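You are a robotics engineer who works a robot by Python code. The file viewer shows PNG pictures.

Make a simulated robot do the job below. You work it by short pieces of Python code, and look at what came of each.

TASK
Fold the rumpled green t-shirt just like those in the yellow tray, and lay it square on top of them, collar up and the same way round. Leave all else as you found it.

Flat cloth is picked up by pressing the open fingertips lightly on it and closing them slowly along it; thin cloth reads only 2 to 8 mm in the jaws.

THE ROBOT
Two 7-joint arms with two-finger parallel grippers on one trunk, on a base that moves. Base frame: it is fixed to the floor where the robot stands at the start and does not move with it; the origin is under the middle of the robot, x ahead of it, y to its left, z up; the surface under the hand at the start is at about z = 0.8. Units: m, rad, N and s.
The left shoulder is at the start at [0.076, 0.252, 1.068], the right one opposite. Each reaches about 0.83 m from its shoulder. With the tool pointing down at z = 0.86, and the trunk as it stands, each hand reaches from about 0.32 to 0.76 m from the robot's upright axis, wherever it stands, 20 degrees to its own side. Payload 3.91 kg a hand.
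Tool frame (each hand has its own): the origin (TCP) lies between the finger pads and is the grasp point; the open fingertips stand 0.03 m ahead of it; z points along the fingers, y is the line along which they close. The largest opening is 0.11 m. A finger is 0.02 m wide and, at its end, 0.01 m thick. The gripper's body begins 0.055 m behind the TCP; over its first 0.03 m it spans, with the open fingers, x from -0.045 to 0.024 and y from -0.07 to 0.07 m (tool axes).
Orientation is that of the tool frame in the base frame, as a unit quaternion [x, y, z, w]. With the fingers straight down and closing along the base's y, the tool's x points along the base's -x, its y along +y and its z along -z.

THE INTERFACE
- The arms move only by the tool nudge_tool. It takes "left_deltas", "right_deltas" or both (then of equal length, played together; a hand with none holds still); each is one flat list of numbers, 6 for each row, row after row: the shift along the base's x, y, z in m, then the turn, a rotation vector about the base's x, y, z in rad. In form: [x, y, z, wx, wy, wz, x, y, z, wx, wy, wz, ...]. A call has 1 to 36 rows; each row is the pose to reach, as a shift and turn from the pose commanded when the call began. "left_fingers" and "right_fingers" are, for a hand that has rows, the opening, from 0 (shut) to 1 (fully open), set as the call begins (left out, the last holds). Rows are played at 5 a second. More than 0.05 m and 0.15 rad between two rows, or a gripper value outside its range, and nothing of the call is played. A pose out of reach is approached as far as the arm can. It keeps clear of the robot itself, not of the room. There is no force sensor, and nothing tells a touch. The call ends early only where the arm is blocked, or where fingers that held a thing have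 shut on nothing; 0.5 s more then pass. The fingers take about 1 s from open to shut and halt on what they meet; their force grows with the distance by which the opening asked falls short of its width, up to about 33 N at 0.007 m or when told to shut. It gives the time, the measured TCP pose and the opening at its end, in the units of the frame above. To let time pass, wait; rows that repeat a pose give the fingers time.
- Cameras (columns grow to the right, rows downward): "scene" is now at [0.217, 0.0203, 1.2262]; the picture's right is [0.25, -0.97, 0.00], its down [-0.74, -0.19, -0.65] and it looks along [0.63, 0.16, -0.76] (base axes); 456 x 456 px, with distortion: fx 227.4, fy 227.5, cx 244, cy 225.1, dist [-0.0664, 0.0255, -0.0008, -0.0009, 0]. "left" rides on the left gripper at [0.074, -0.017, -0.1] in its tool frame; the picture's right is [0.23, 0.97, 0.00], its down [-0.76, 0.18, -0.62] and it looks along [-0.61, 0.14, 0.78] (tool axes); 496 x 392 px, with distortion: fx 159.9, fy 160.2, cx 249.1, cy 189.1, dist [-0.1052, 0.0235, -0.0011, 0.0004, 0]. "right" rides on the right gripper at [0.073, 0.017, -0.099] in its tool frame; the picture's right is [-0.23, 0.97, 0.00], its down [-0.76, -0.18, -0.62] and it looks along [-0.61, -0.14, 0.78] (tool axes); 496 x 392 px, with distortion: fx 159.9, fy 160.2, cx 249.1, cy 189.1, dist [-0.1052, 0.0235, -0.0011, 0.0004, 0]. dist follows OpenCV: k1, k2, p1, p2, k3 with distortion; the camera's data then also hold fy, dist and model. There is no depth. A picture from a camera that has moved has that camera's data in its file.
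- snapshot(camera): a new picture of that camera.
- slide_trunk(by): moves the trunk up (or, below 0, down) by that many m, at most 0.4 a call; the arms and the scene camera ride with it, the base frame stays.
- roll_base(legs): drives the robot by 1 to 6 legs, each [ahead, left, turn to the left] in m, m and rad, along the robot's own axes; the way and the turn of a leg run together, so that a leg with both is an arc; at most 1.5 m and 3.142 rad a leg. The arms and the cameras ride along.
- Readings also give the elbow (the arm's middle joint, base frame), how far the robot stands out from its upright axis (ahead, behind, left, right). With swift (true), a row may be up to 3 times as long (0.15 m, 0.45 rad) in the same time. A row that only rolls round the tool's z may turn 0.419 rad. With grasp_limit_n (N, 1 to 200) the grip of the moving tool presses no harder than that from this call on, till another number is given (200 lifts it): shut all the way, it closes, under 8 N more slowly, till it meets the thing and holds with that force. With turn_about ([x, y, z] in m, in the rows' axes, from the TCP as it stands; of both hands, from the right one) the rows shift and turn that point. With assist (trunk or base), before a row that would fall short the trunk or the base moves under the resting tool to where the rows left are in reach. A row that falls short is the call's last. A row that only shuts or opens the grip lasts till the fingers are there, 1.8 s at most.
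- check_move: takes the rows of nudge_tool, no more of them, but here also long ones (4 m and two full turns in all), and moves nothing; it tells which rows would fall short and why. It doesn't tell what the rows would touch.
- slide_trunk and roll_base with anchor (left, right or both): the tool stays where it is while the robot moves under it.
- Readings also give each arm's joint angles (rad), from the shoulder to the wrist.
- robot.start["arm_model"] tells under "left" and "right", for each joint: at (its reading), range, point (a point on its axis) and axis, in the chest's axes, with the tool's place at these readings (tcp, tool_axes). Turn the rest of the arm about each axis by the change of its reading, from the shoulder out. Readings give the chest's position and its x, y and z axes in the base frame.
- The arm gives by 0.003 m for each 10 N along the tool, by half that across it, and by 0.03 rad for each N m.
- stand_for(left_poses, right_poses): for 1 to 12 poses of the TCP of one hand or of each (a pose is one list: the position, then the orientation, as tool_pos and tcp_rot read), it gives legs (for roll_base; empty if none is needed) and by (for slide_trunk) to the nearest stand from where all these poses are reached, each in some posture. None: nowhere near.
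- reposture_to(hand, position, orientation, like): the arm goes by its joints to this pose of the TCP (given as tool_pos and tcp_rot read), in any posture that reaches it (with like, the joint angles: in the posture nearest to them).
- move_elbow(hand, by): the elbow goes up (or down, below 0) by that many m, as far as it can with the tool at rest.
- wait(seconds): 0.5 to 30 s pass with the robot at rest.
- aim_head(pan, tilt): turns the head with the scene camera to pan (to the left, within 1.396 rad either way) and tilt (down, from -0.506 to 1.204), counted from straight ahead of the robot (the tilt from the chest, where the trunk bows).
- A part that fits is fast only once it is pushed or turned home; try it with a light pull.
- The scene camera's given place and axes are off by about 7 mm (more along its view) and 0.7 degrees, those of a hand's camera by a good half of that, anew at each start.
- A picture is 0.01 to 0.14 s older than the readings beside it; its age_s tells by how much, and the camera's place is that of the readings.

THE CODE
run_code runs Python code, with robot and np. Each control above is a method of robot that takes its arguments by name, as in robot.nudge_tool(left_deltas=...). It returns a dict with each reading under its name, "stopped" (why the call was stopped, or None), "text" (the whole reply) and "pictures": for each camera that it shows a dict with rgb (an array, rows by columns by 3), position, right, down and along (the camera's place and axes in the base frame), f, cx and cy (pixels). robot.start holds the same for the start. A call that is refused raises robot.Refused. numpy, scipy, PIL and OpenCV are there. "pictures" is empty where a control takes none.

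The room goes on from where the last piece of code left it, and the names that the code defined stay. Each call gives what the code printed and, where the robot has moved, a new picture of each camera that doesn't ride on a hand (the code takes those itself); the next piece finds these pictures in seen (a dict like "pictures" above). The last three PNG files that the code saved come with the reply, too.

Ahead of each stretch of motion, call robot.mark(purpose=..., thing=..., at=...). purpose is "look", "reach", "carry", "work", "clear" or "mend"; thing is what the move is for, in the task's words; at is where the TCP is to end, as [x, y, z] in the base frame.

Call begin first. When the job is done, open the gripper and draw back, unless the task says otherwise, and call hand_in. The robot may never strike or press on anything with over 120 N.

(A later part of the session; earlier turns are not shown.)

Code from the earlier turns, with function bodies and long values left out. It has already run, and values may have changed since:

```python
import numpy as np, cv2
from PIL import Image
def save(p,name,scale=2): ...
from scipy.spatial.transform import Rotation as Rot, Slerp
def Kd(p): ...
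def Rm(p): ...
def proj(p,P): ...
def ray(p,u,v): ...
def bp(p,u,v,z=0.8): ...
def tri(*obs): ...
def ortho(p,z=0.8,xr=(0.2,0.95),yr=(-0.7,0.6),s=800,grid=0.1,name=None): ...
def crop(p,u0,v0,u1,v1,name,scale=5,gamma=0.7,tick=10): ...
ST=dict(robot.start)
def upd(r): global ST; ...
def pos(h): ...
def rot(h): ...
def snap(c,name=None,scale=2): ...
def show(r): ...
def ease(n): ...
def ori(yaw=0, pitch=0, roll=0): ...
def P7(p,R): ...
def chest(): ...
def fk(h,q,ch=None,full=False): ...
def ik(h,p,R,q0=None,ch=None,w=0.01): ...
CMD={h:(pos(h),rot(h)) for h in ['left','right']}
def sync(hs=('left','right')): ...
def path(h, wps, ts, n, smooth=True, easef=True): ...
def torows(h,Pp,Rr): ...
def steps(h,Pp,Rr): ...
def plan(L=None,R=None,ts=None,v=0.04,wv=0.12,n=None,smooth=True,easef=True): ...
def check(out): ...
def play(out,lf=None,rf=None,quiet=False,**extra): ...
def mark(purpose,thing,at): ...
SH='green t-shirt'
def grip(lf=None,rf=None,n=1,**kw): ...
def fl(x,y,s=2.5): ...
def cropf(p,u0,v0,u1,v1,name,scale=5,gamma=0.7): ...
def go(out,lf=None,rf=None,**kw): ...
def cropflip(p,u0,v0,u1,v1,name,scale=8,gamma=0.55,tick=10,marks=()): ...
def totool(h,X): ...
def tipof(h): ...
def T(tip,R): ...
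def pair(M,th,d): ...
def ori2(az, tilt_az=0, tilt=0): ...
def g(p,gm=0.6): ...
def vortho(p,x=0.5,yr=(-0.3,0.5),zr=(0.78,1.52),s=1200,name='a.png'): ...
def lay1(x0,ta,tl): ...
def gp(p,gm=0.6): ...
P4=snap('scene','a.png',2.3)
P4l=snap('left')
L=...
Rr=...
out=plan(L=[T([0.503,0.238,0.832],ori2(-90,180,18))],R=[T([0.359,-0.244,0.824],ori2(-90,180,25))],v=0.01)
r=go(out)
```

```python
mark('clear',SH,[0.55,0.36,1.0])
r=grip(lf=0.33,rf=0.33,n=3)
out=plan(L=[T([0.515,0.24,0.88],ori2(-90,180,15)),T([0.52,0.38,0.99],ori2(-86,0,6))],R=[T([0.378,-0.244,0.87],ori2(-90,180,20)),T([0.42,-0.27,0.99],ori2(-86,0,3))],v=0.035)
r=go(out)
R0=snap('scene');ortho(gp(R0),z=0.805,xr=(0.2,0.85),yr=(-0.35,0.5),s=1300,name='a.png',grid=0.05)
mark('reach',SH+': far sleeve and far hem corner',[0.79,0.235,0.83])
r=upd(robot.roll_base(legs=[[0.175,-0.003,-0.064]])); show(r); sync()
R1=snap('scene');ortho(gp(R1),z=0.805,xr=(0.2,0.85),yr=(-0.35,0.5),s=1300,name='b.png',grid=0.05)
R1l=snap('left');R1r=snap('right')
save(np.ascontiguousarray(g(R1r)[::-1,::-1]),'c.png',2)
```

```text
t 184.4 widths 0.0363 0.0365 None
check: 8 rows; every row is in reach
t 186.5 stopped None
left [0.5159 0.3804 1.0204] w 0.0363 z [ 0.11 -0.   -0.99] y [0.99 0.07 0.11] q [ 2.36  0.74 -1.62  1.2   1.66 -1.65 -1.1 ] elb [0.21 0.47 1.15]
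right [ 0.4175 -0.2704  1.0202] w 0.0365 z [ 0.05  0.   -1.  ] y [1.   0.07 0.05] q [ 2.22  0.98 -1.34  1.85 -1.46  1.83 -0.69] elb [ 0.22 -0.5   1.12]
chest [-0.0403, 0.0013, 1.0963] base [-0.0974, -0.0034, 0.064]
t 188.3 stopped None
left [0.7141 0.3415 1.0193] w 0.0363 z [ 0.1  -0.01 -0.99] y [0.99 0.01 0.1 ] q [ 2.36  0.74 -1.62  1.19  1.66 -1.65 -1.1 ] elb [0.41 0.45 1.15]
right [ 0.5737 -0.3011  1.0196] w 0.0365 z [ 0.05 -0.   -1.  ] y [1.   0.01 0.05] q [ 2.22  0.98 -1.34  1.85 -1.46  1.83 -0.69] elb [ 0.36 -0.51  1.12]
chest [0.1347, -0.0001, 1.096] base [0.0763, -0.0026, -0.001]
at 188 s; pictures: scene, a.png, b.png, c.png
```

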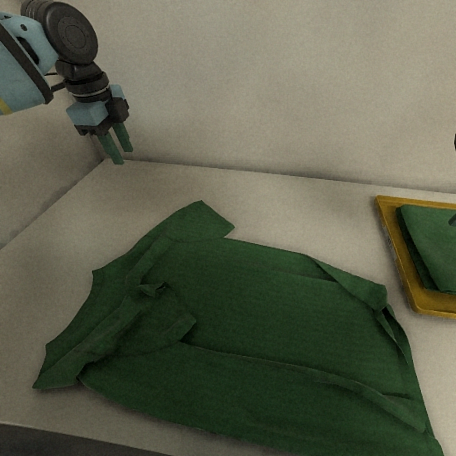

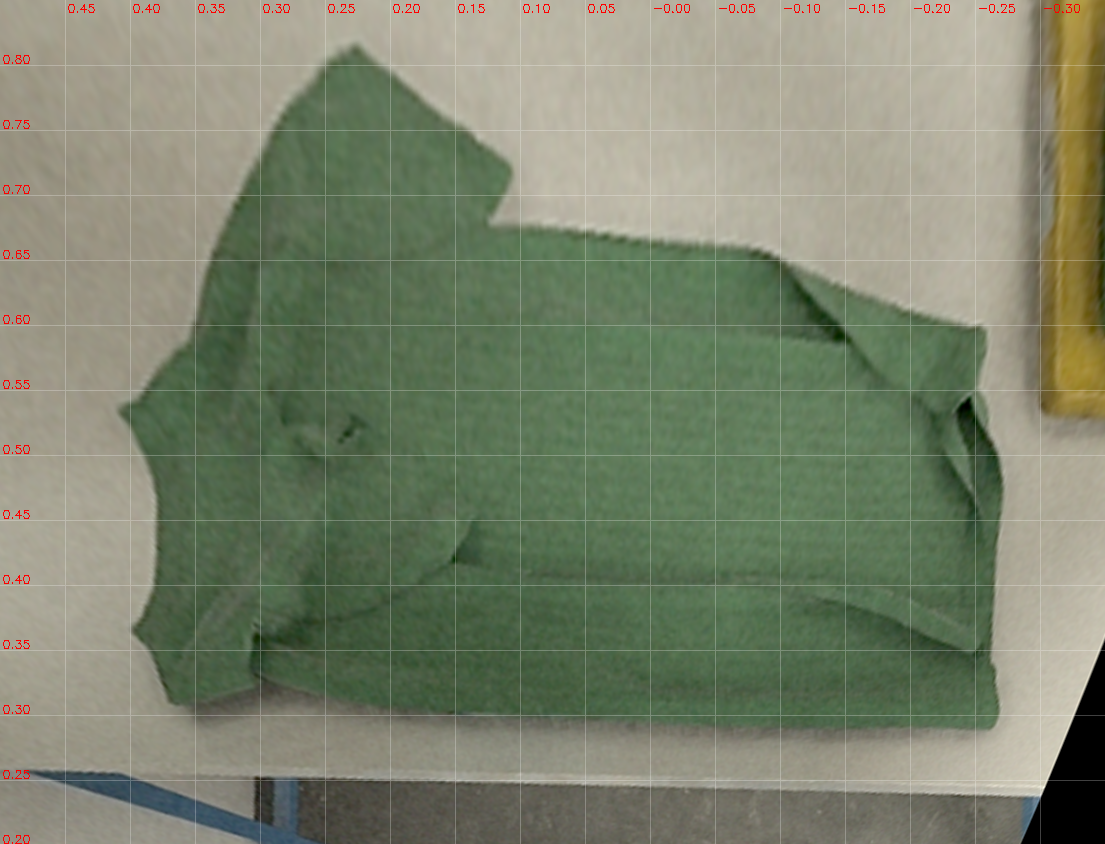

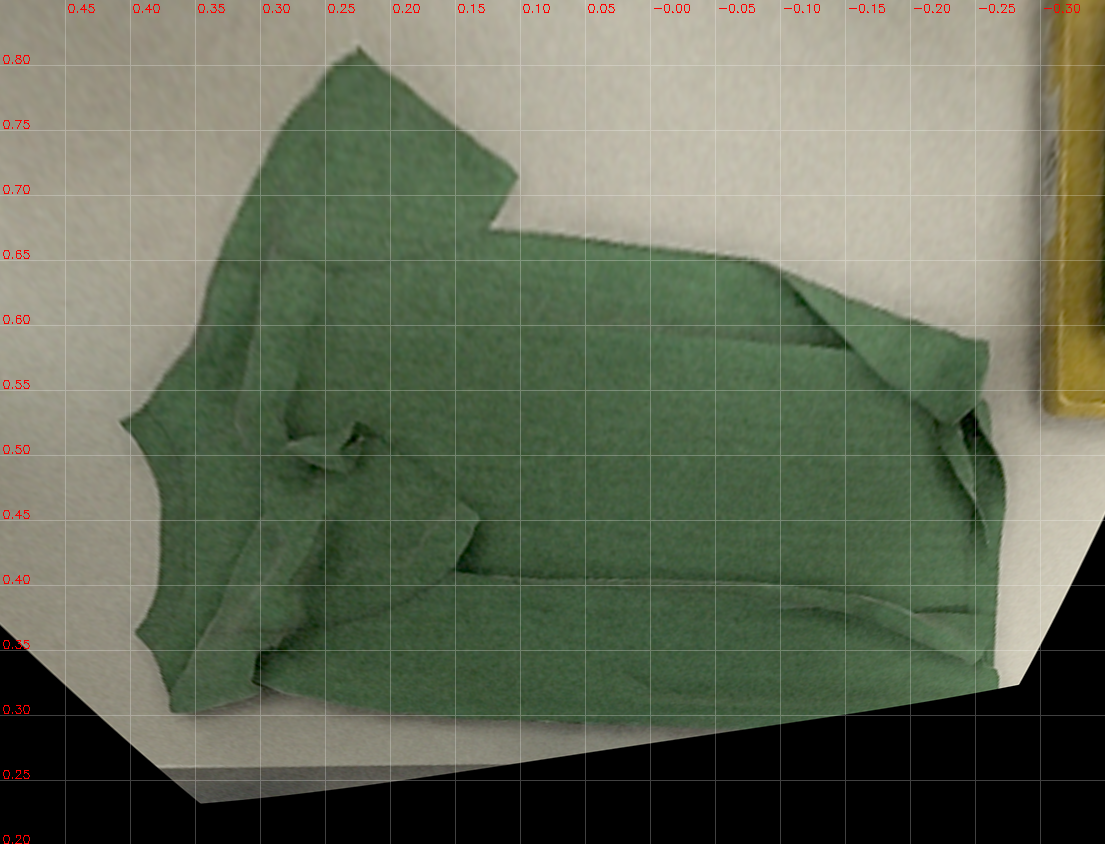

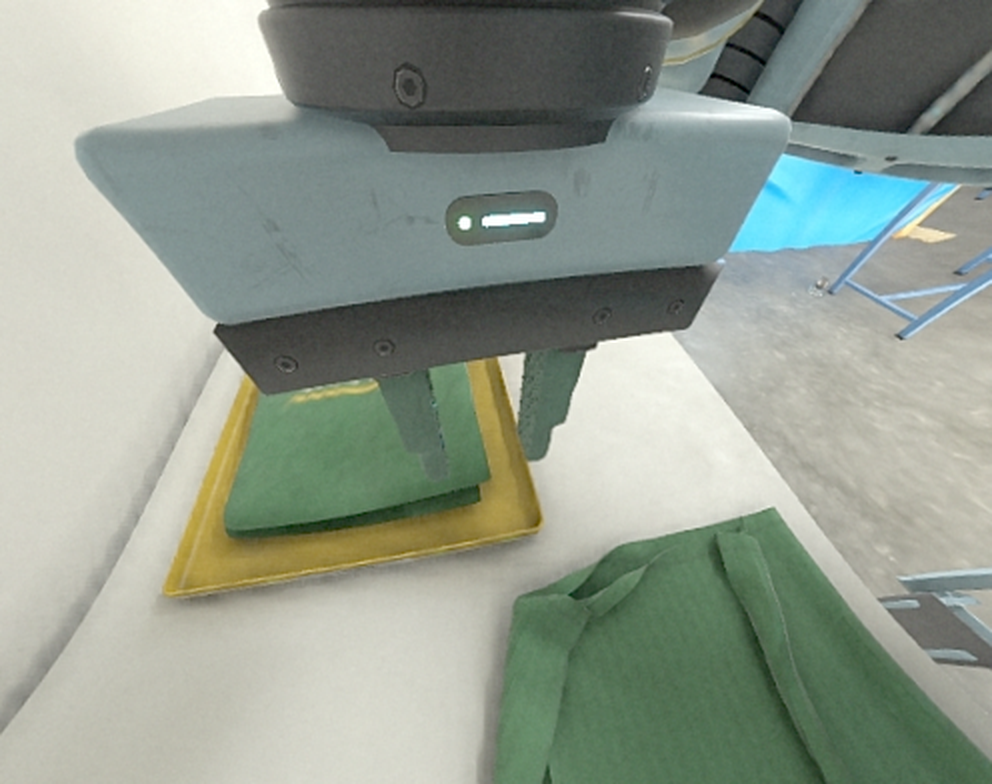

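```python
check(plan(L=[T([0.78,0.222,0.86],ori2(-90,0,4)),T([0.79,0.222,0.80],ori2(-90))]))
out=plan(L=[T([0.78,0.222,0.855],ori2(-90,0,4))],R=[T([0.535,-0.235,0.87],ori2(-90))],v=0.035)
r=go(out,lf=0.38,rf=0.42)
S1l=snap('left');S1r=snap('right')
a=ortho(gp(S1l),z=0.803,xr=(0.67,0.87),yr=(0.12,0.34),s=2500,grid=0.02)
b=ortho(gp(S1r),z=0.812,xr=(0.45,0.65),yr=(-0.32,-0.10),s=2500,grid=0.02)
Image.fromarray(np.hstack([a,b])).save('a.png')
cropflip(S1r,170,50,340,215,'b.png',scale=6,gamma=0.6)
cropflip(R1r,170,10,280,120,'c.png',scale=8,gamma=0.6)
```

```text
check: 7 rows; every row is in reach
check: 6 rows; every row is in reach
t 190.5 stopped None
left [0.7772 0.2221 0.8853] w 0.0413 z [ 0.07 -0.   -1.  ] y [ 1.   -0.    0.07] q [ 2.12  0.34 -1.65  0.81  1.6  -1.45 -1.1 ] elb [0.48 0.33 1.09]
right [ 0.5337 -0.2349  0.9005] w 0.0465 z [ 0.01 -0.   -1.  ] y [ 1.   -0.    0.01] q [ 2.    0.92 -1.43  2.06 -1.61  1.65 -0.44] elb [ 0.38 -0.5   1.07]
chest [0.134, -0.0002, 1.0984] base [0.0767, -0.0026, -0.001]
Traceback (most recent call last):
  File "code68", line 8, in <module>
    Image.fromarray(np.hstack([a,b])).save('a.png')
                    ~~~~~~~~~^^^^^^^
ValueError: all the input array dimensions except for the concatenation axis must match exactly, but along dimension 0, the array at index 0 has size 499 and the array at index 1 has size 500
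at 191 s; pictures: scene
```

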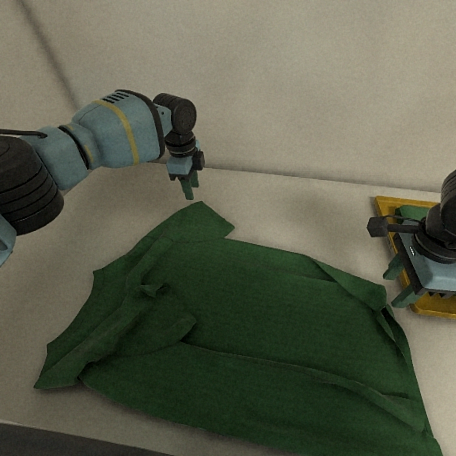

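```python
def hcat(ims,name):
    h=min(i.shape[0] for i in ims); Image.fromarray(np.hstack([i[:h] for i in ims])).save(name)
hcat([a,b],'a.png')
cropflip(S1r,170,50,340,215,'b.png',scale=6,gamma=0.6)
cropflip(R1r,170,10,280,120,'c.png',scale=8,gamma=0.6)
```

```text
at 191 s; pictures: a.png, b.png, c.png
```

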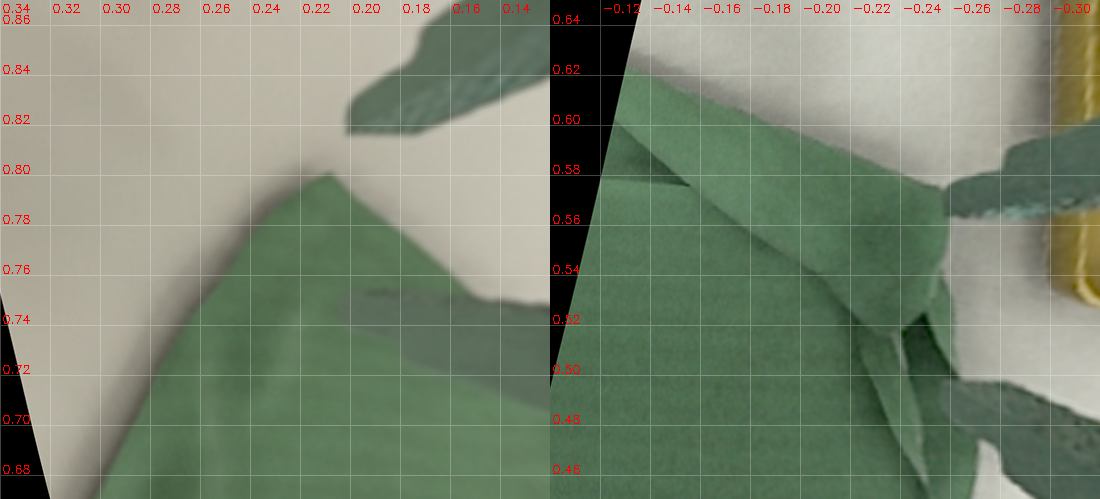

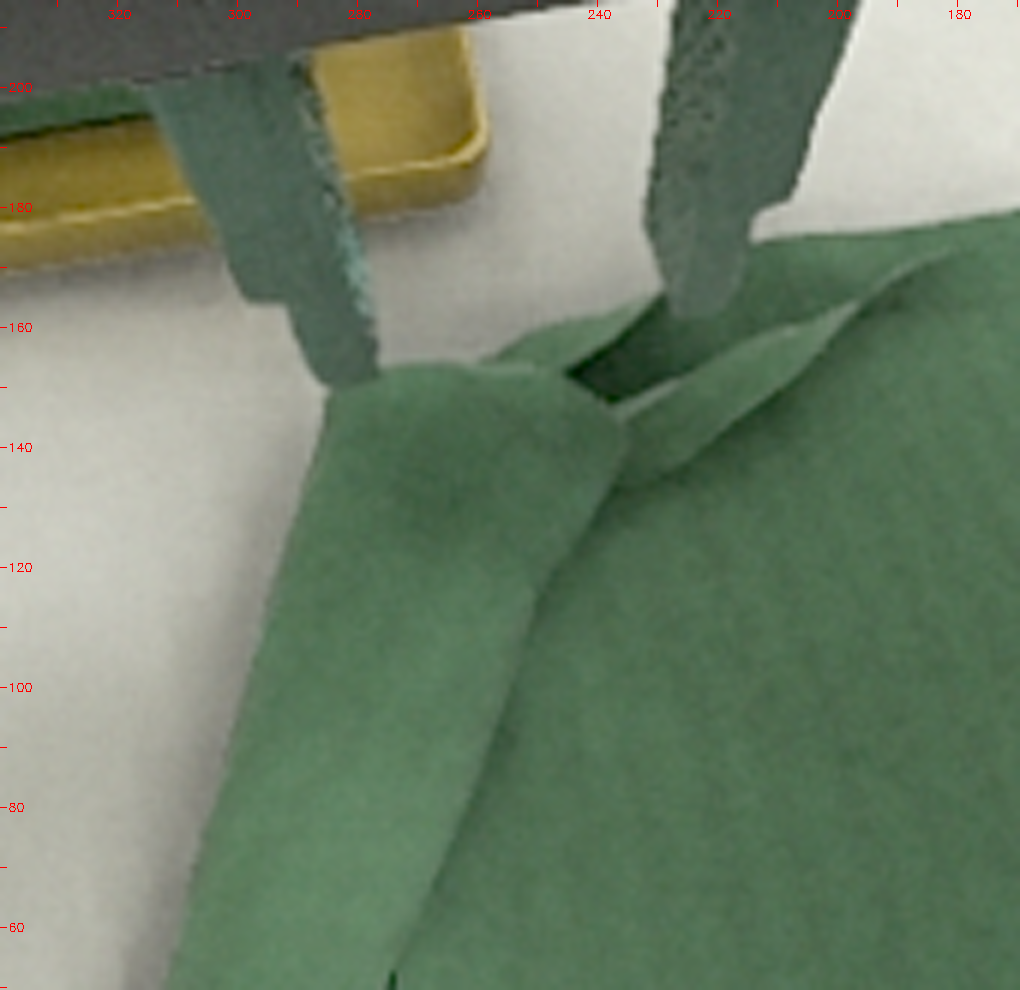

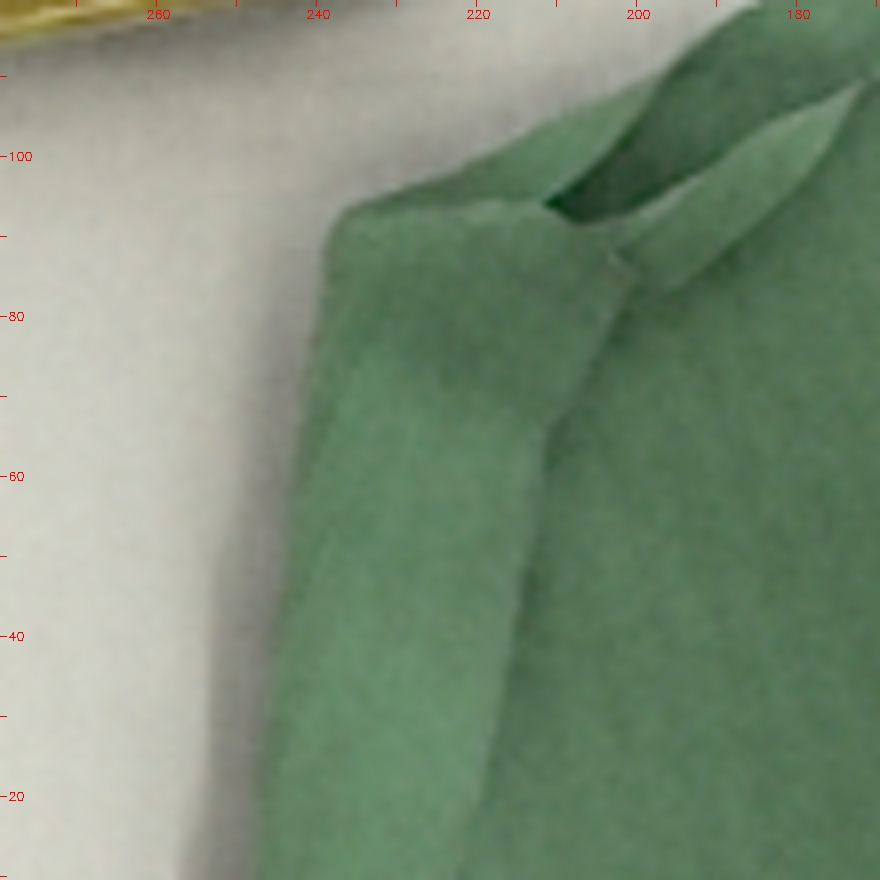

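```python
out=plan(L=[T([0.781,0.211,0.7995],ori2(-90))],R=[T([0.547,-0.232,0.806],ori2(-90))],v=0.02)
r=go(out,lf=0.38,rf=0.29)
r=grip(lf=0,rf=0,n=5,grasp_limit_n=7)
S2l=snap('left');S2r=snap('right')
cropflip(S2l,150,90,350,225,'a.png',scale=4,gamma=0.6);cropflip(S2r,150,90,350,225,'b.png',scale=4,gamma=0.6)
```

```text
check: 4 rows; every row is in reach
t 191.9 stopped None
left [0.7799 0.2113 0.8302] w 0.0413 z [ 0.01  0.   -1.  ] y [1.   0.   0.01] q [ 2.02  0.21 -1.64  0.56  1.6  -1.44 -1.21] elb [0.48 0.29 1.06]
right [ 0.5458 -0.2314  0.8391] w 0.0319 z [ 0.01 -0.   -1.  ] y [ 1.   -0.    0.01] q [ 1.92  0.88 -1.52  1.99 -1.72  1.54 -0.46] elb [ 0.38 -0.49  1.04]
chest [0.134, 0.0, 1.0956] base [0.0767, -0.0026, -0.003]
t 195.5 widths 0.0036 0.0041 None
at 196 s; pictures: scene, a.png, b.png
```

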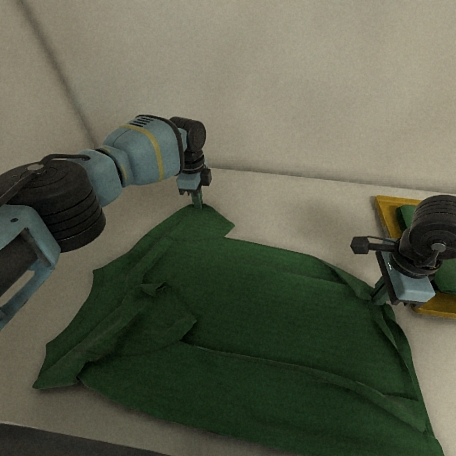

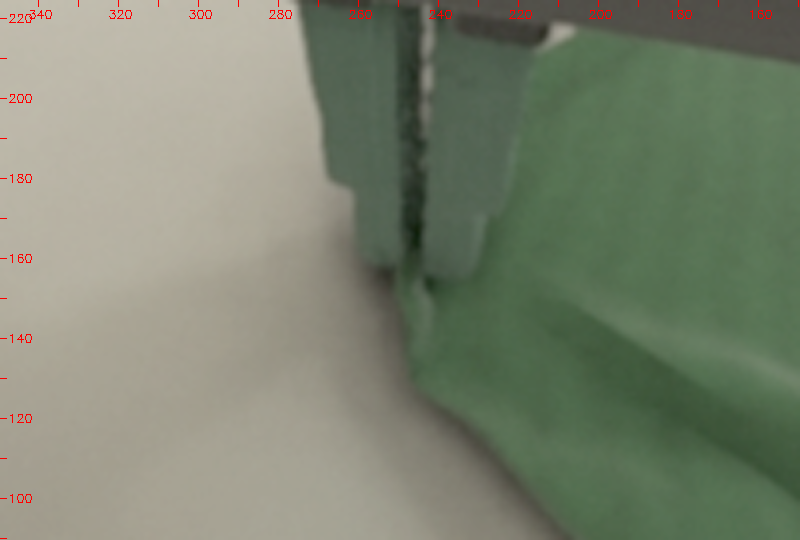

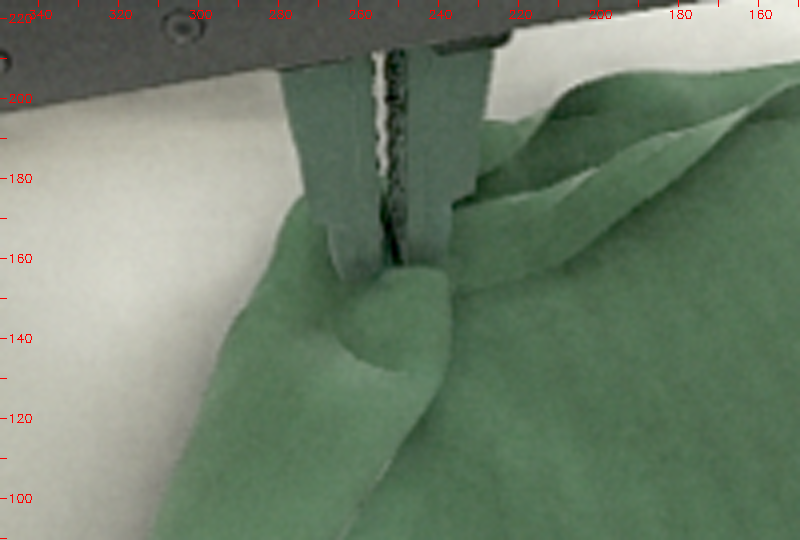

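```python
L=[T([0.772,0.212,0.845],ori2(-90,0,3)),T([0.71,0.216,0.935],ori2(-90,0,8)),T([0.60,0.221,0.985],ori2(-90,-20,10)),T([0.485,0.226,0.955],ori2(-90,-50,10)),T([0.415,0.23,0.89],ori2(-90,-70,10)),T([0.392,0.231,0.845],ori2(-90,-70,10))]
Rr=[T([0.547,-0.234,0.82],ori2(-90)),T([0.546,-0.238,0.835],ori2(-90)),T([0.541,-0.244,0.845],ori2(-90,0,5)),T([0.533,-0.248,0.842],ori2(-90,0,10)),T([0.528,-0.25,0.833],ori2(-90,0,12)),T([0.527,-0.25,0.826],ori2(-90,0,12))]
out=plan(L=L,R=Rr,v=0.024)
mark('work',SH+': fold the far side in',out['left'][0][-1])
r=go(out,lf=0,rf=0,grasp_limit_n=15)
if r:
    S3=snap('scene','a.png',2.3);ortho(gp(S3),z=0.807,xr=(0.2,0.75),yr=(-0.35,0.5),s=1300,name='b.png',grid=0.05)
    S3l=snap('left');S3r=snap('right')
    hcat([g(S3l)[::-1,::-1],g(S3r)[::-1,::-1]],'c.png')
```

```text
check: 26 rows; left hand would fall short: row 22, 23, 24, 25, 26 (row 22: joint 4 at its end (1 is at the shoulder); short by 0.006 m and 0.0 rad; the last pose is in reach with the trunk moved by 0.1 m; with assist the robot looks for a place from which the rows are in reach)
NOT PLAYED
at 196 s; pictures: scene
```

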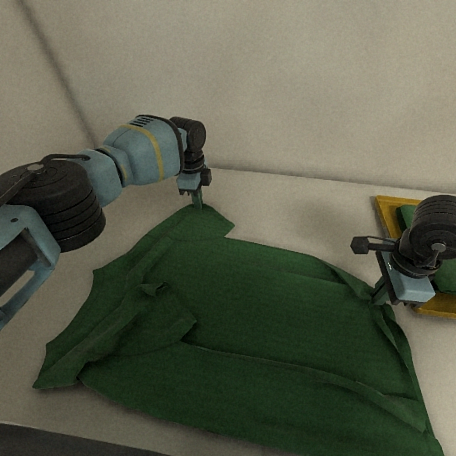

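```python
L=[T([0.772,0.212,0.845],ori2(-90,0,3)),T([0.71,0.216,0.935],ori2(-90,0,6)),T([0.60,0.221,0.985],ori2(-90,-60,8)),T([0.485,0.226,0.955],ori2(-90,-95,14)),T([0.415,0.23,0.89],ori2(-90,-105,20)),T([0.392,0.231,0.845],ori2(-90,-108,21))]
out=plan(L=L,R=Rr,v=0.024)
r=go(out,lf=0,rf=0,grasp_limit_n=15)
if r:
    S3=snap('scene','a.png',2.3);ortho(gp(S3),z=0.807,xr=(0.2,0.75),yr=(-0.35,0.5),s=1300,name='b.png',grid=0.05)
    S3l=snap('left');S3r=snap('right')
    hcat([g(S3l)[::-1,::-1],g(S3r)[::-1,::-1]],'c.png')
```

```text
check: 26 rows; every row is in reach
t 201.2 stopped None
left [0.3947 0.2412 0.8741] w 0.0035 z [-0.1  -0.34 -0.93] y [ 0.99 -0.01 -0.11] q [ 2.07  1.35 -1.67  2.46  1.72 -1.23 -0.5 ] elb [0.26 0.57 1.08]
right [ 0.5195 -0.2498  0.8554] w 0.0019 z [ 0.2   0.   -0.98] y [0.98 0.   0.2 ] q [ 1.91  1.04 -1.49  2.24 -1.9   1.48 -0.37] elb [ 0.34 -0.52  1.05]
chest [0.1344, -0.0001, 1.0956] base [0.0767, -0.0026, -0.001]
at 201 s; pictures: scene, a.png, b.png, c.png
```

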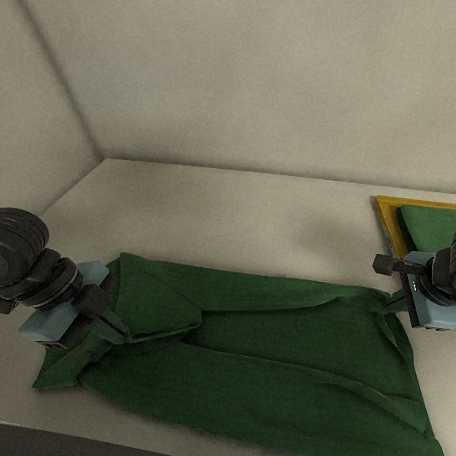

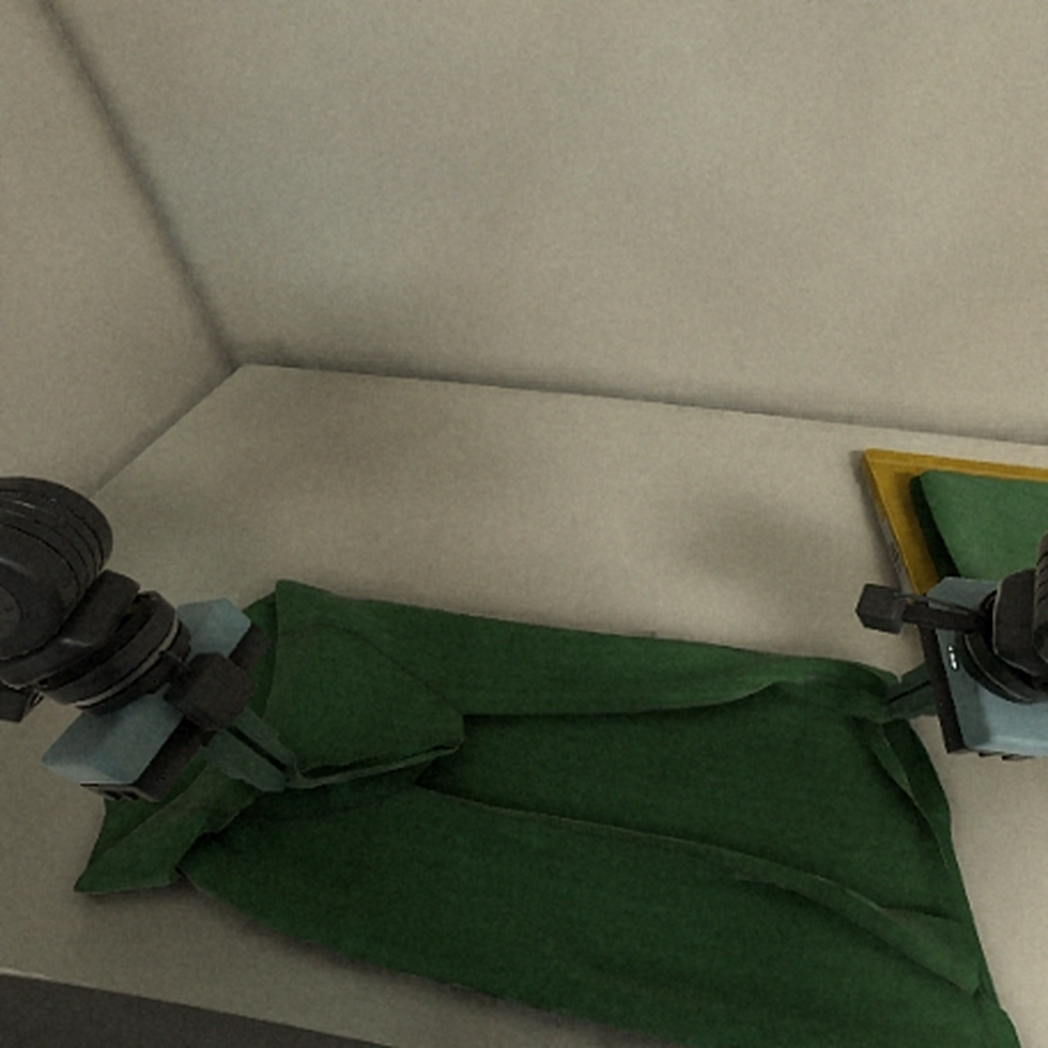

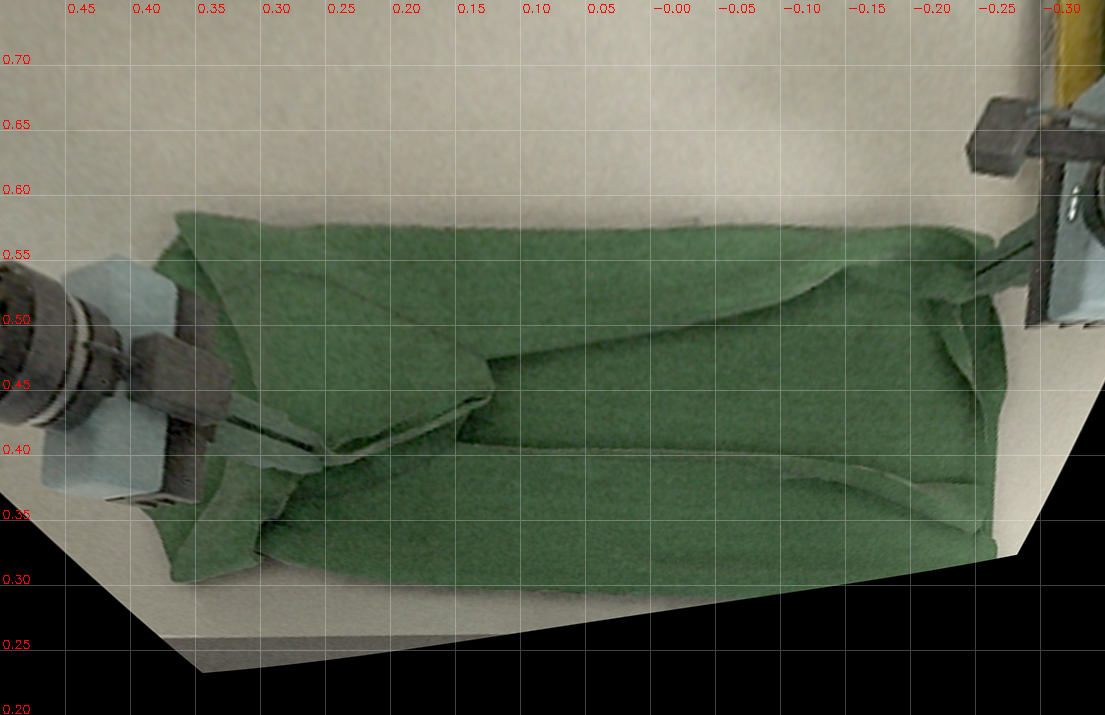

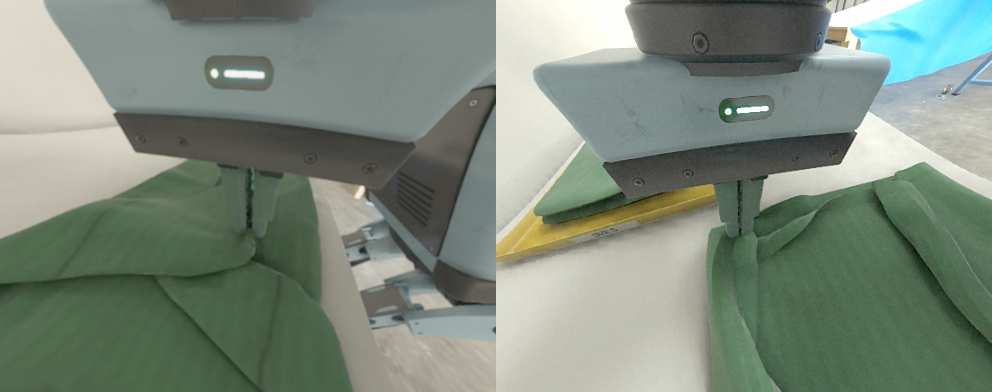

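```python
out=plan(L=[T([0.391,0.231,0.835],ori2(-90,-108,21))],R=[T([0.526,-0.25,0.82],ori2(-90,0,12))],n=1)
r=go(out)
mark('clear',SH,[0.50,0.42,1.0])
r=grip(lf=0.33,rf=0.33,n=3)
out=plan(L=[T([0.39,0.238,0.88],ori2(-90,-108,21)),T([0.56,0.43,0.97],ori2(-45,-90,10))],R=[T([0.522,-0.25,0.87],ori2(-90,0,10)),T([0.50,-0.27,0.99],ori2(-60,60,8))],v=0.035)
r=go(out)
S4=snap('scene','a.png',2.3);ortho(gp(S4),z=0.807,xr=(0.2,0.75),yr=(-0.35,0.5),s=1300,name='b.png',grid=0.05)
S4l=snap('left');S4r=snap('right')
hcat([g(S4l)[::-1,::-1],g(S4r)[::-1,::-1]],'c.png')
```

```text
check: 1 rows; every row is in reach
t 201.9 stopped None
left [0.3938 0.241  0.8633] w 0.0035 z [-0.11 -0.34 -0.93] y [ 0.99 -0.01 -0.11] q [ 2.04  1.35 -1.68  2.46  1.69 -1.21 -0.5 ] elb [0.26 0.57 1.08]
right [ 0.5185 -0.2495  0.8496] w 0.0019 z [ 0.21  0.01 -0.98] y [0.98 0.   0.21] q [ 1.9   1.04 -1.5   2.24 -1.92  1.47 -0.36] elb [ 0.34 -0.52  1.05]
chest [0.1344, -0.0001, 1.0956] base [0.0768, -0.0026, -0.001]
t 203.4 widths 0.0365 0.0359 None
check: 12 rows; every row is in reach
t 206.5 stopped None
left [0.5596 0.4353 1.0003] w 0.0365 z [ 0.   -0.17 -0.98] y [ 0.71  0.69 -0.12] q [ 2.3   1.28 -1.51  1.68  1.82 -1.74 -0.34] elb [0.27 0.56 1.11]
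right [ 0.4963 -0.2738  1.0205] w 0.0359 z [ 0.07  0.12 -0.99] y [0.86 0.49 0.12] q [ 2.2   1.12 -1.26  2.15 -1.32  1.73 -1.02] elb [ 0.32 -0.54  1.11]
chest [0.1342, -0.0003, 1.0963] base [0.0767, -0.0026, -0.001]
at 206 s; pictures: scene, a.png, b.png, c.png
```

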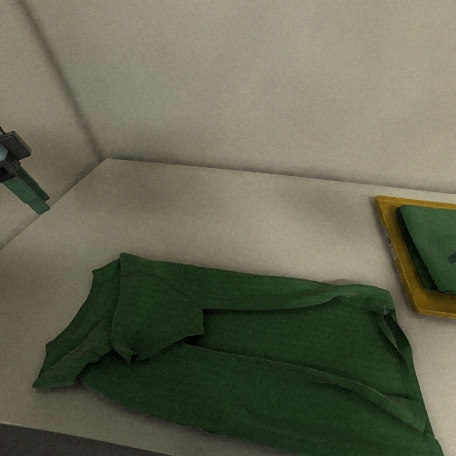

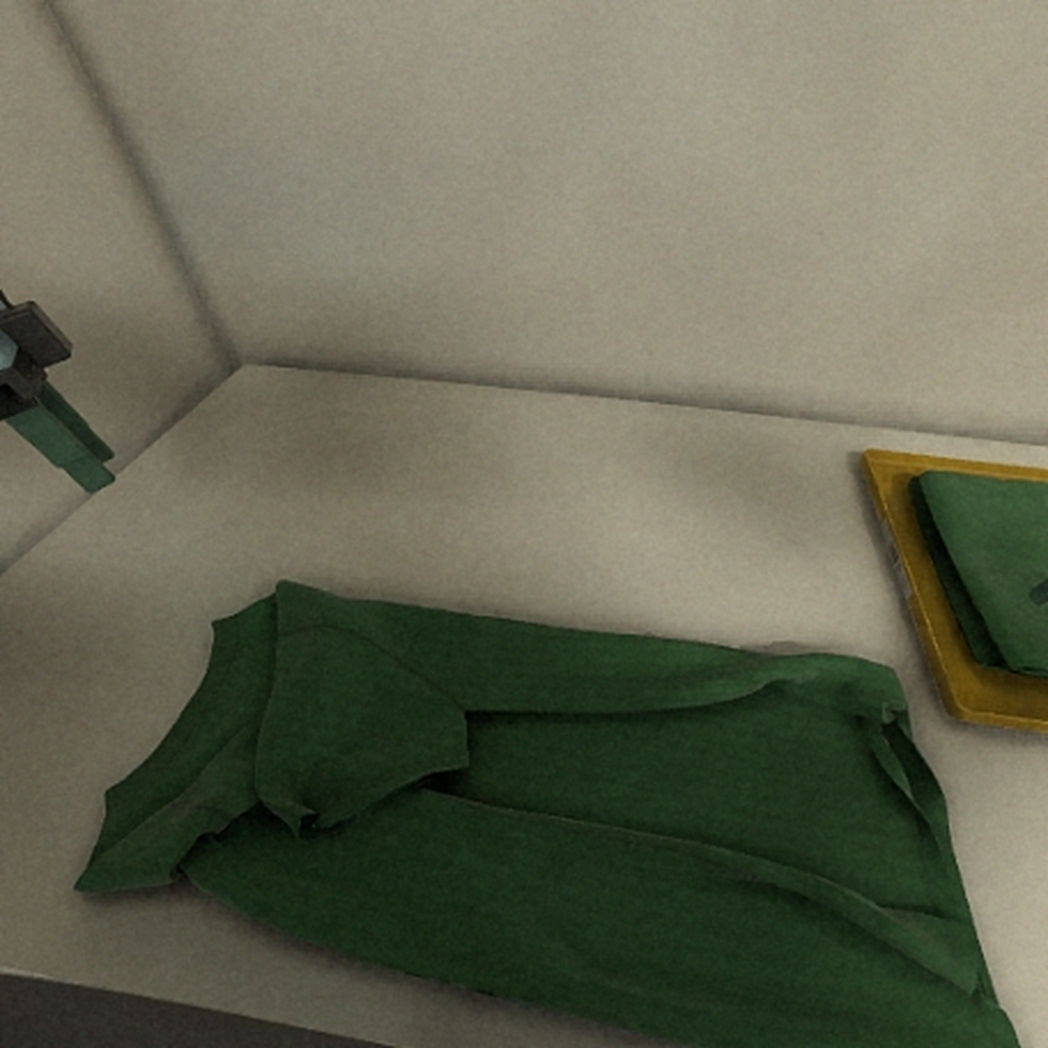

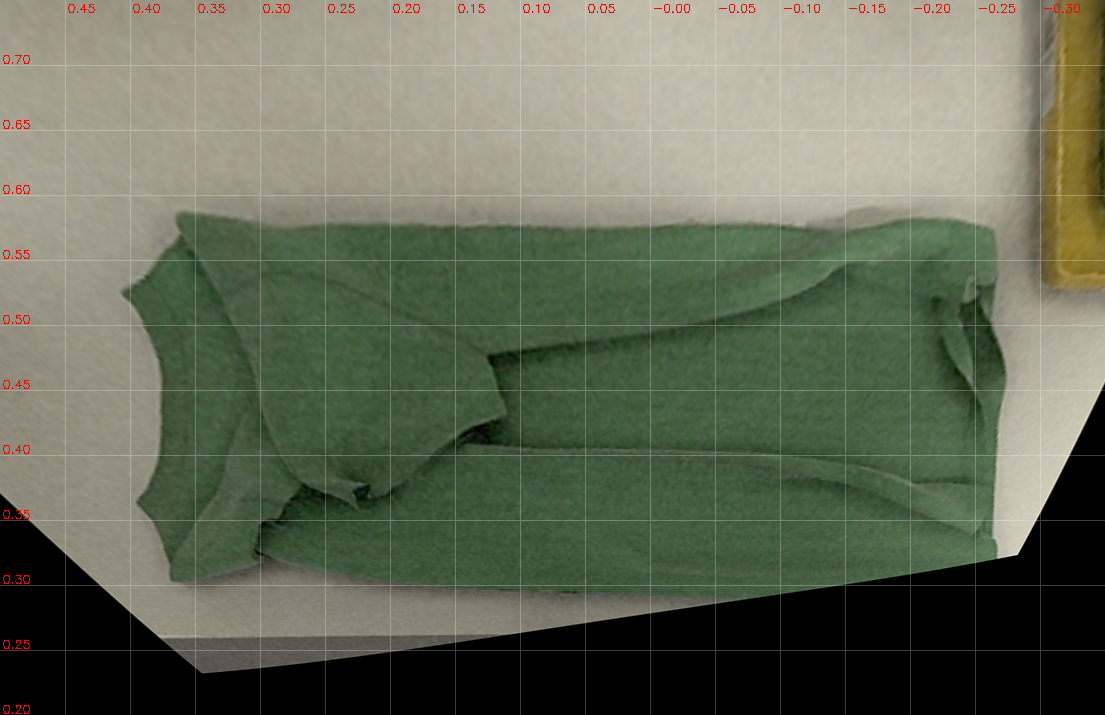

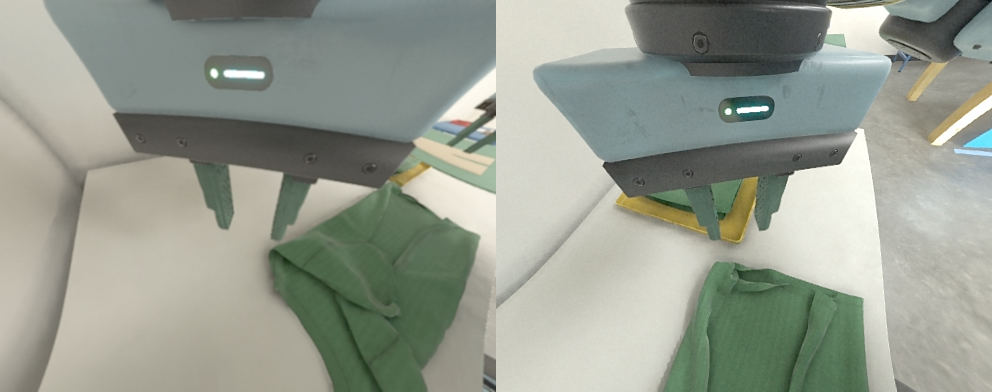

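```python
def base(): return np.array(ST['robot x, y, heading'],float)
def remap(w,vb):
    b=base(); Rz=Rot.from_euler('z',b[2]-vb[2]); p,R=w
    return (Rz.apply(np.array(p)-[vb[0],vb[1],0])+[b[0],b[1],0],Rz*R)
def vcheck(vb,L,R,label=''):
    vb=np.array([vb[0],vb[1],np.radians(vb[2])]); kw={}
    for h,W in (('left',L),('right',R)):
        rows=[]
        for w in W:
            p,Rq=remap(w,vb); rows+=list(p-CMD[h][0])+list((Rq*CMD[h][1].inv()).as_rotvec())
        kw[h+'_deltas']=[float(x) for x in rows]
    print(label,np.round(vb,2),robot.check_move(**kw)['text'][:420])
Z=ori2(0)
for vb in [(-0.02,-0.10,0),(-0.02,-0.05,-10),(-0.02,0.0,-15),(-0.02,0.05,-25)]:
    vcheck(vb,[T([0.553,-0.245,0.88],Z),T([0.553,-0.245,0.80],Z),T([0.555,-0.2,0.95],ori2(0,-90,10)),T([0.556,-0.11,1.03],ori2(0,-90,15))],[T([0.315,-0.245,0.88],Z),T([0.315,-0.245,0.80],Z),T([0.318,-0.2,0.95],ori2(0,90,10)),T([0.32,-0.11,1.03],ori2(0,90,15))],'hem')
for vb in [(-0.03,0.14,15),(-0.03,0.18,8),(-0.03,0.2,0),(-0.06,0.14,15),(-0.03,0.1,22)]:
    vcheck(vb,[T([0.558,0.21,1.03],ori2(0,-90,15)),T([0.56,0.32,0.92],Z),T([0.56,0.36,0.80],Z),T([0.56,0.33,0.95],ori2(0,-90,10)),T([0.56,0.22,1.18],ori2(0,-80,25))],[T([0.324,0.21,1.03],ori2(0,90,15)),T([0.328,0.32,0.92],Z),T([0.328,0.36,0.80],Z),T([0.328,0.33,0.95],ori2(0,90,10)),T([0.328,0.22,1.18],ori2(0,90,25))],'collar')
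```

```text
hem [-0.02 -0.1   0.  ] left hand would fall short: row 1, 2, 3 (row 1: the arm would meet the robot's body; short by 0.037 m and 0.052 rad; another posture of the arm reaches the last pose; with assist the robot looks for a place from which the rows are in reach)
hem [-0.02 -0.05 -0.17] left hand would fall short: row 1, 2 (row 1: the arm would meet the robot's body; short by 0.009 m and 0.017 rad; another posture of the arm reaches the last pose; with assist the robot looks for a place from which the rows are in reach)
hem [-0.02  0.   -0.26] left hand would fall short: row 1, 2 (row 1: the arm would meet the robot's body; short by 0.019 m and 0.035 rad; another posture of the arm reaches the last pose; with assist the robot looks for a place from which the rows are in reach)
hem [-0.02  0.05 -0.44] every row is in reach
collar [-0.03  0.14  0.26] left hand would fall short: row 5 (row 5: the arm would meet the robot's body; short by 0.022 m and 0.017 rad; the last pose is in reach with the trunk moved by 0.05 m; with assist the robot looks for a place from which the rows are in reach)
right hand would fall short: row 5 (row 5: the arm would meet the robot's body; short by 0.06 m and 0.07 rad; the last pose is in reach with the trunk moved by 0.05 m; with assi
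collar [-0.03  0.18  0.14] right hand would fall short: row 5 (row 5: the arm would meet the robot's body; short by 0.06 m and 0.07 rad; the last pose is in reach with the trunk moved by 0.05 m; with assist the robot looks for a place from which the rows are in reach)
collar [-0.03  0.2   0.  ] right hand would fall short: row 5 (row 5: the arm would meet the robot's body; short by 0.048 m and 0.052 rad; the last pose is in reach with the trunk moved by 0.05 m; with assist the robot looks for a place from which the rows are in reach)
collar [-0.06  0.14  0.26] left hand would fall short: row 1, 2, 5 (row 1: the arm would meet the robot's body; short by 0.02 m and 0.017 rad; no clear posture reaches the last pose from here; it does with the base 0.1 m ahead and 0.0 to the left; it does with the tool turned by [-0.14, -0.454, 0.209] rad about the base axes; with assist the robot looks for a place from which the rows are in reach)
right hand would fall short: row 5 (row 5: th
collar [-0.03  0.1   0.38] left hand would fall short: row 1, 2, 5 (row 1: the arm would meet the robot's body; short by 0.023 m and 0.017 rad; no clear posture reaches the last pose from here; it does with the base 0.1 m ahead and 0.0 to the left; it does with the tool turned by [-0.192, -0.436, 0.209] rad about the base axes; with assist the robot looks for a place from which the rows are in reach)
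right hand would fall short: row 5 (row 5:
at 206 s; pictures: scene
```

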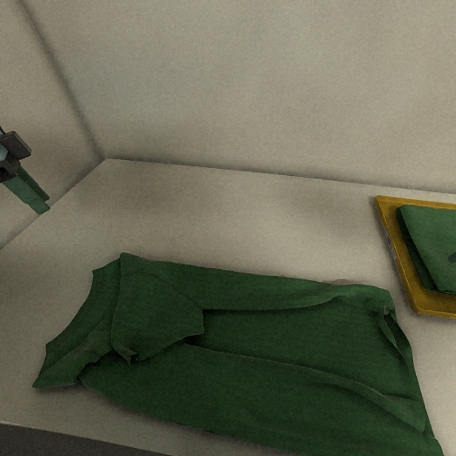

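```python
for vb in [(-0.02,-0.16,0),(-0.02,-0.19,0),(0.0,-0.17,0)]:
    vcheck(vb,[T([0.553,-0.24,0.88],Z),T([0.553,-0.245,0.80],Z),T([0.555,-0.21,0.93],ori2(0,-90,8)),T([0.556,-0.14,1.02],ori2(0,-90,15))],[T([0.315,-0.25,0.88],Z),T([0.315,-0.245,0.80],Z),T([0.318,-0.21,0.93],ori2(0,90,8)),T([0.32,-0.14,1.02],ori2(0,90,15))],'hem')
for vb in [(-0.02,0.17,0),(-0.02,0.2,0),(0.0,0.19,0)]:
    vcheck(vb,[T([0.558,0.22,1.02],ori2(0,-90,15)),T([0.56,0.32,0.92],Z),T([0.56,0.37,0.80],Z),T([0.56,0.33,0.95],ori2(0,-90,10)),T([0.56,0.25,1.05],ori2(0,-80,20))],[T([0.324,0.22,1.02],ori2(0,90,15)),T([0.328,0.32,0.92],Z),T([0.328,0.37,0.80],Z),T([0.328,0.33,0.95],ori2(0,90,10)),T([0.328,0.25,1.05],ori2(0,90,20))],'collar')
o,D=ray(S4l,*fl(20,250,1));print([(o+D*(z-o[2])/D[2]).round(2) for z in (0.8,)])
```

```text
hem [-0.02 -0.16  0.  ] every row is in reach
hem [-0.02 -0.19  0.  ] every row is in reach
hem [ 0.   -0.17  0.  ] every row is in reach
collar [-0.02  0.17  0.  ] right hand would fall short: row 3 (row 3: the arm would meet the robot's body; short by 0.054 m and 0.0 rad; another posture of the arm reaches the last pose; with assist the robot looks for a place from which the rows are in reach)
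collar [-0.02  0.2   0.  ] every row is in reach
collar [0.   0.19 0.  ] every row is in reach
[array([0.78, 0.73, 0.8 ])]
at 206 s; pictures: scene
```

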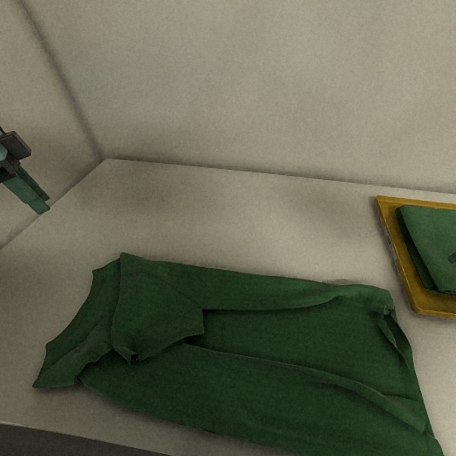

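```python
def goto(x,y,th,**kw):
    b=base(); c,s=np.cos(b[2]),np.sin(b[2]); dx,dy=x-b[0],y-b[1]
    r=upd(robot.roll_base(legs=[[float(c*dx+s*dy),float(-s*dx+c*dy),float(np.radians(th)-b[2])]],**kw)); show(r); sync(); return r
mark('reach',SH+': hem corners',[0.553,-0.245,0.83])
r=goto(-0.02,-0.16,0)
out=plan(L=[T([0.553,-0.20,0.91],ori2(-5)),T([0.551,-0.245,0.86],Z)],R=[T([0.33,-0.28,0.90],ori2(-10)),T([0.315,-0.248,0.86],Z)],v=0.038)
r=go(out,lf=0.42,rf=0.42)
if r:
    U1l=snap('left');U1r=snap('right')
    a=ortho(gp(U1l),z=0.808,xr=(0.44,0.64),yr=(-0.34,-0.14),s=2600,grid=0.02)
    b=ortho(gp(U1r),z=0.808,xr=(0.22,0.42),yr=(-0.34,-0.14),s=2600,grid=0.02)
    hcat([a,b],'a.png')
    hcat([g(U1l)[::-1,::-1],g(U1r)[::-1,::-1]],'c.png')
```

```text
t 208.6 stopped None
left [0.4627 0.2805 0.9996] w 0.0365 z [ 0.   -0.17 -0.98] y [ 0.71  0.7  -0.12] q [ 2.3   1.28 -1.51  1.68  1.82 -1.74 -0.34] elb [0.18 0.4  1.11]
right [ 0.4022 -0.4282  1.0206] w 0.0359 z [ 0.07  0.12 -0.99] y [0.86 0.5  0.12] q [ 2.2   1.12 -1.26  2.15 -1.32  1.73 -1.02] elb [ 0.23 -0.7   1.11]
chest [0.0391, -0.1562, 1.0961] base [-0.0194, -0.1562, 0.002]
check: 16 rows; every row is in reach
t 212.7 stopped None
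left [ 0.5499 -0.2459  0.8907] w 0.0465 z [-0.    0.01 -1.  ] y [0.   1.   0.01] q [ 2.14 -0.17 -1.66  0.91  1.66 -1.52  1.07] elb [0.38 0.01 1.1 ]
right [ 0.3148 -0.2492  0.8896] w 0.0459 z [-0. -0. -1.] y [ 0.  1. -0.] q [ 1.99  0.54 -1.48  2.34 -1.62  1.66 -1.34] elb [ 0.36 -0.55  1.05]
chest [0.038, -0.1577, 1.0965] base [-0.0197, -0.1567, 0.002]
at 213 s; pictures: scene, a.png, c.png
```

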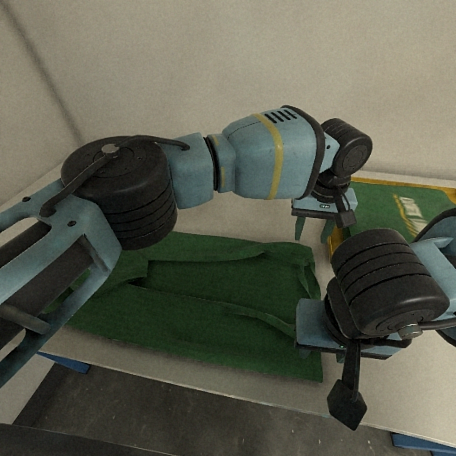

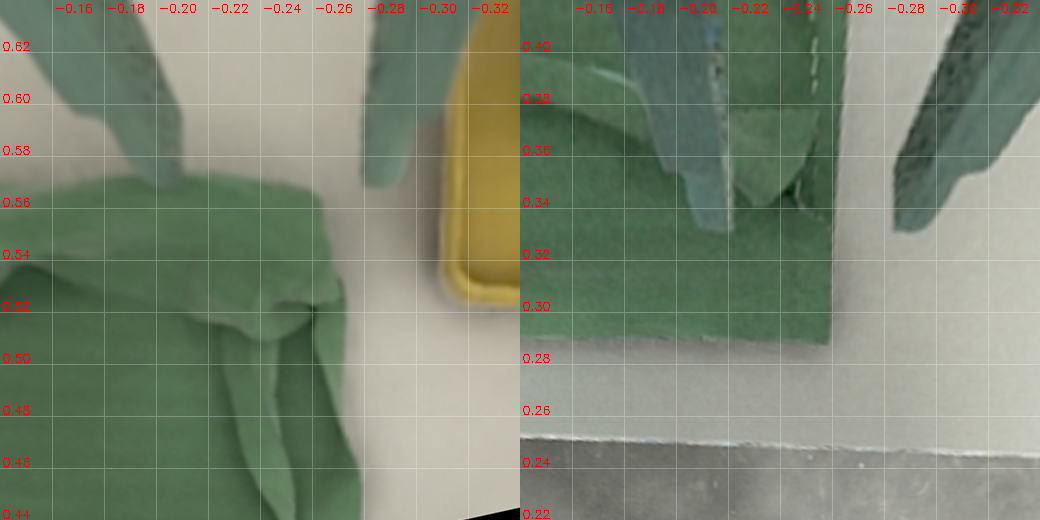

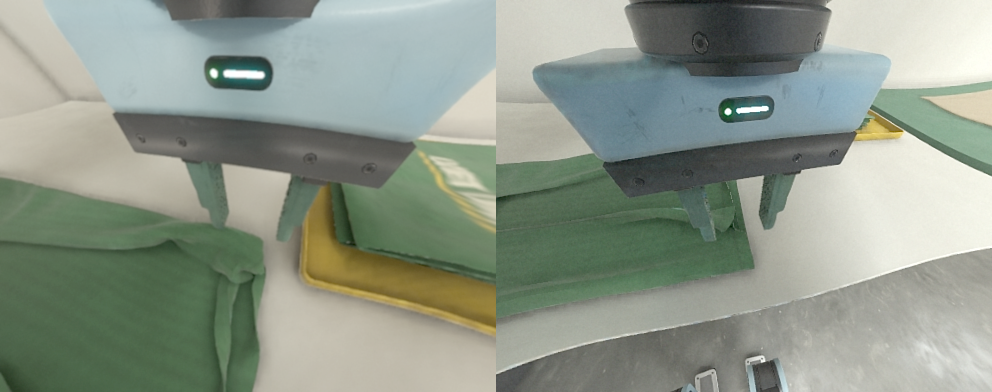

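```python
out=plan(L=[T([0.543,-0.249,0.7995],ori2(0,90,4))],R=[T([0.312,-0.2425,0.8025],ori2(0,90,4))],v=0.02)
r=go(out)
print(tipof('left'),tipof('right'))
r=grip(lf=0,rf=0,n=5,grasp_limit_n=7)
U2l=snap('left');U2r=snap('right')
cropflip(U2l,170,100,330,215,'a.png',scale=5,gamma=0.6);cropflip(U2r,170,100,330,215,'b.png',scale=5,gamma=0.6)
```

```text
check: 4 rows; every row is in reach
t 213.9 stopped None
left [ 0.5426 -0.2515  0.8318] w 0.0466 z [ 0.    0.07 -1.  ] y [0.   1.   0.07] q [ 2.07 -0.24 -1.76  0.84  1.63 -1.48  1.08] elb [ 0.37 -0.01  1.07]
right [ 0.3117 -0.2457  0.8351] w 0.0458 z [ 0.01  0.08 -1.  ] y [0.   1.   0.08] q [ 1.88  0.58 -1.57  2.35 -1.82  1.54 -1.37] elb [ 0.34 -0.57  1.02]
chest [0.0379, -0.1576, 1.0948] base [-0.0197, -0.1567, 0.002]
[ 0.54266442 -0.24928095  0.80188225] [ 0.31194445 -0.24342154  0.80518765]
t 217.9 widths 0.0073 0.0126 None
at 218 s; pictures: scene, a.png, b.png
```

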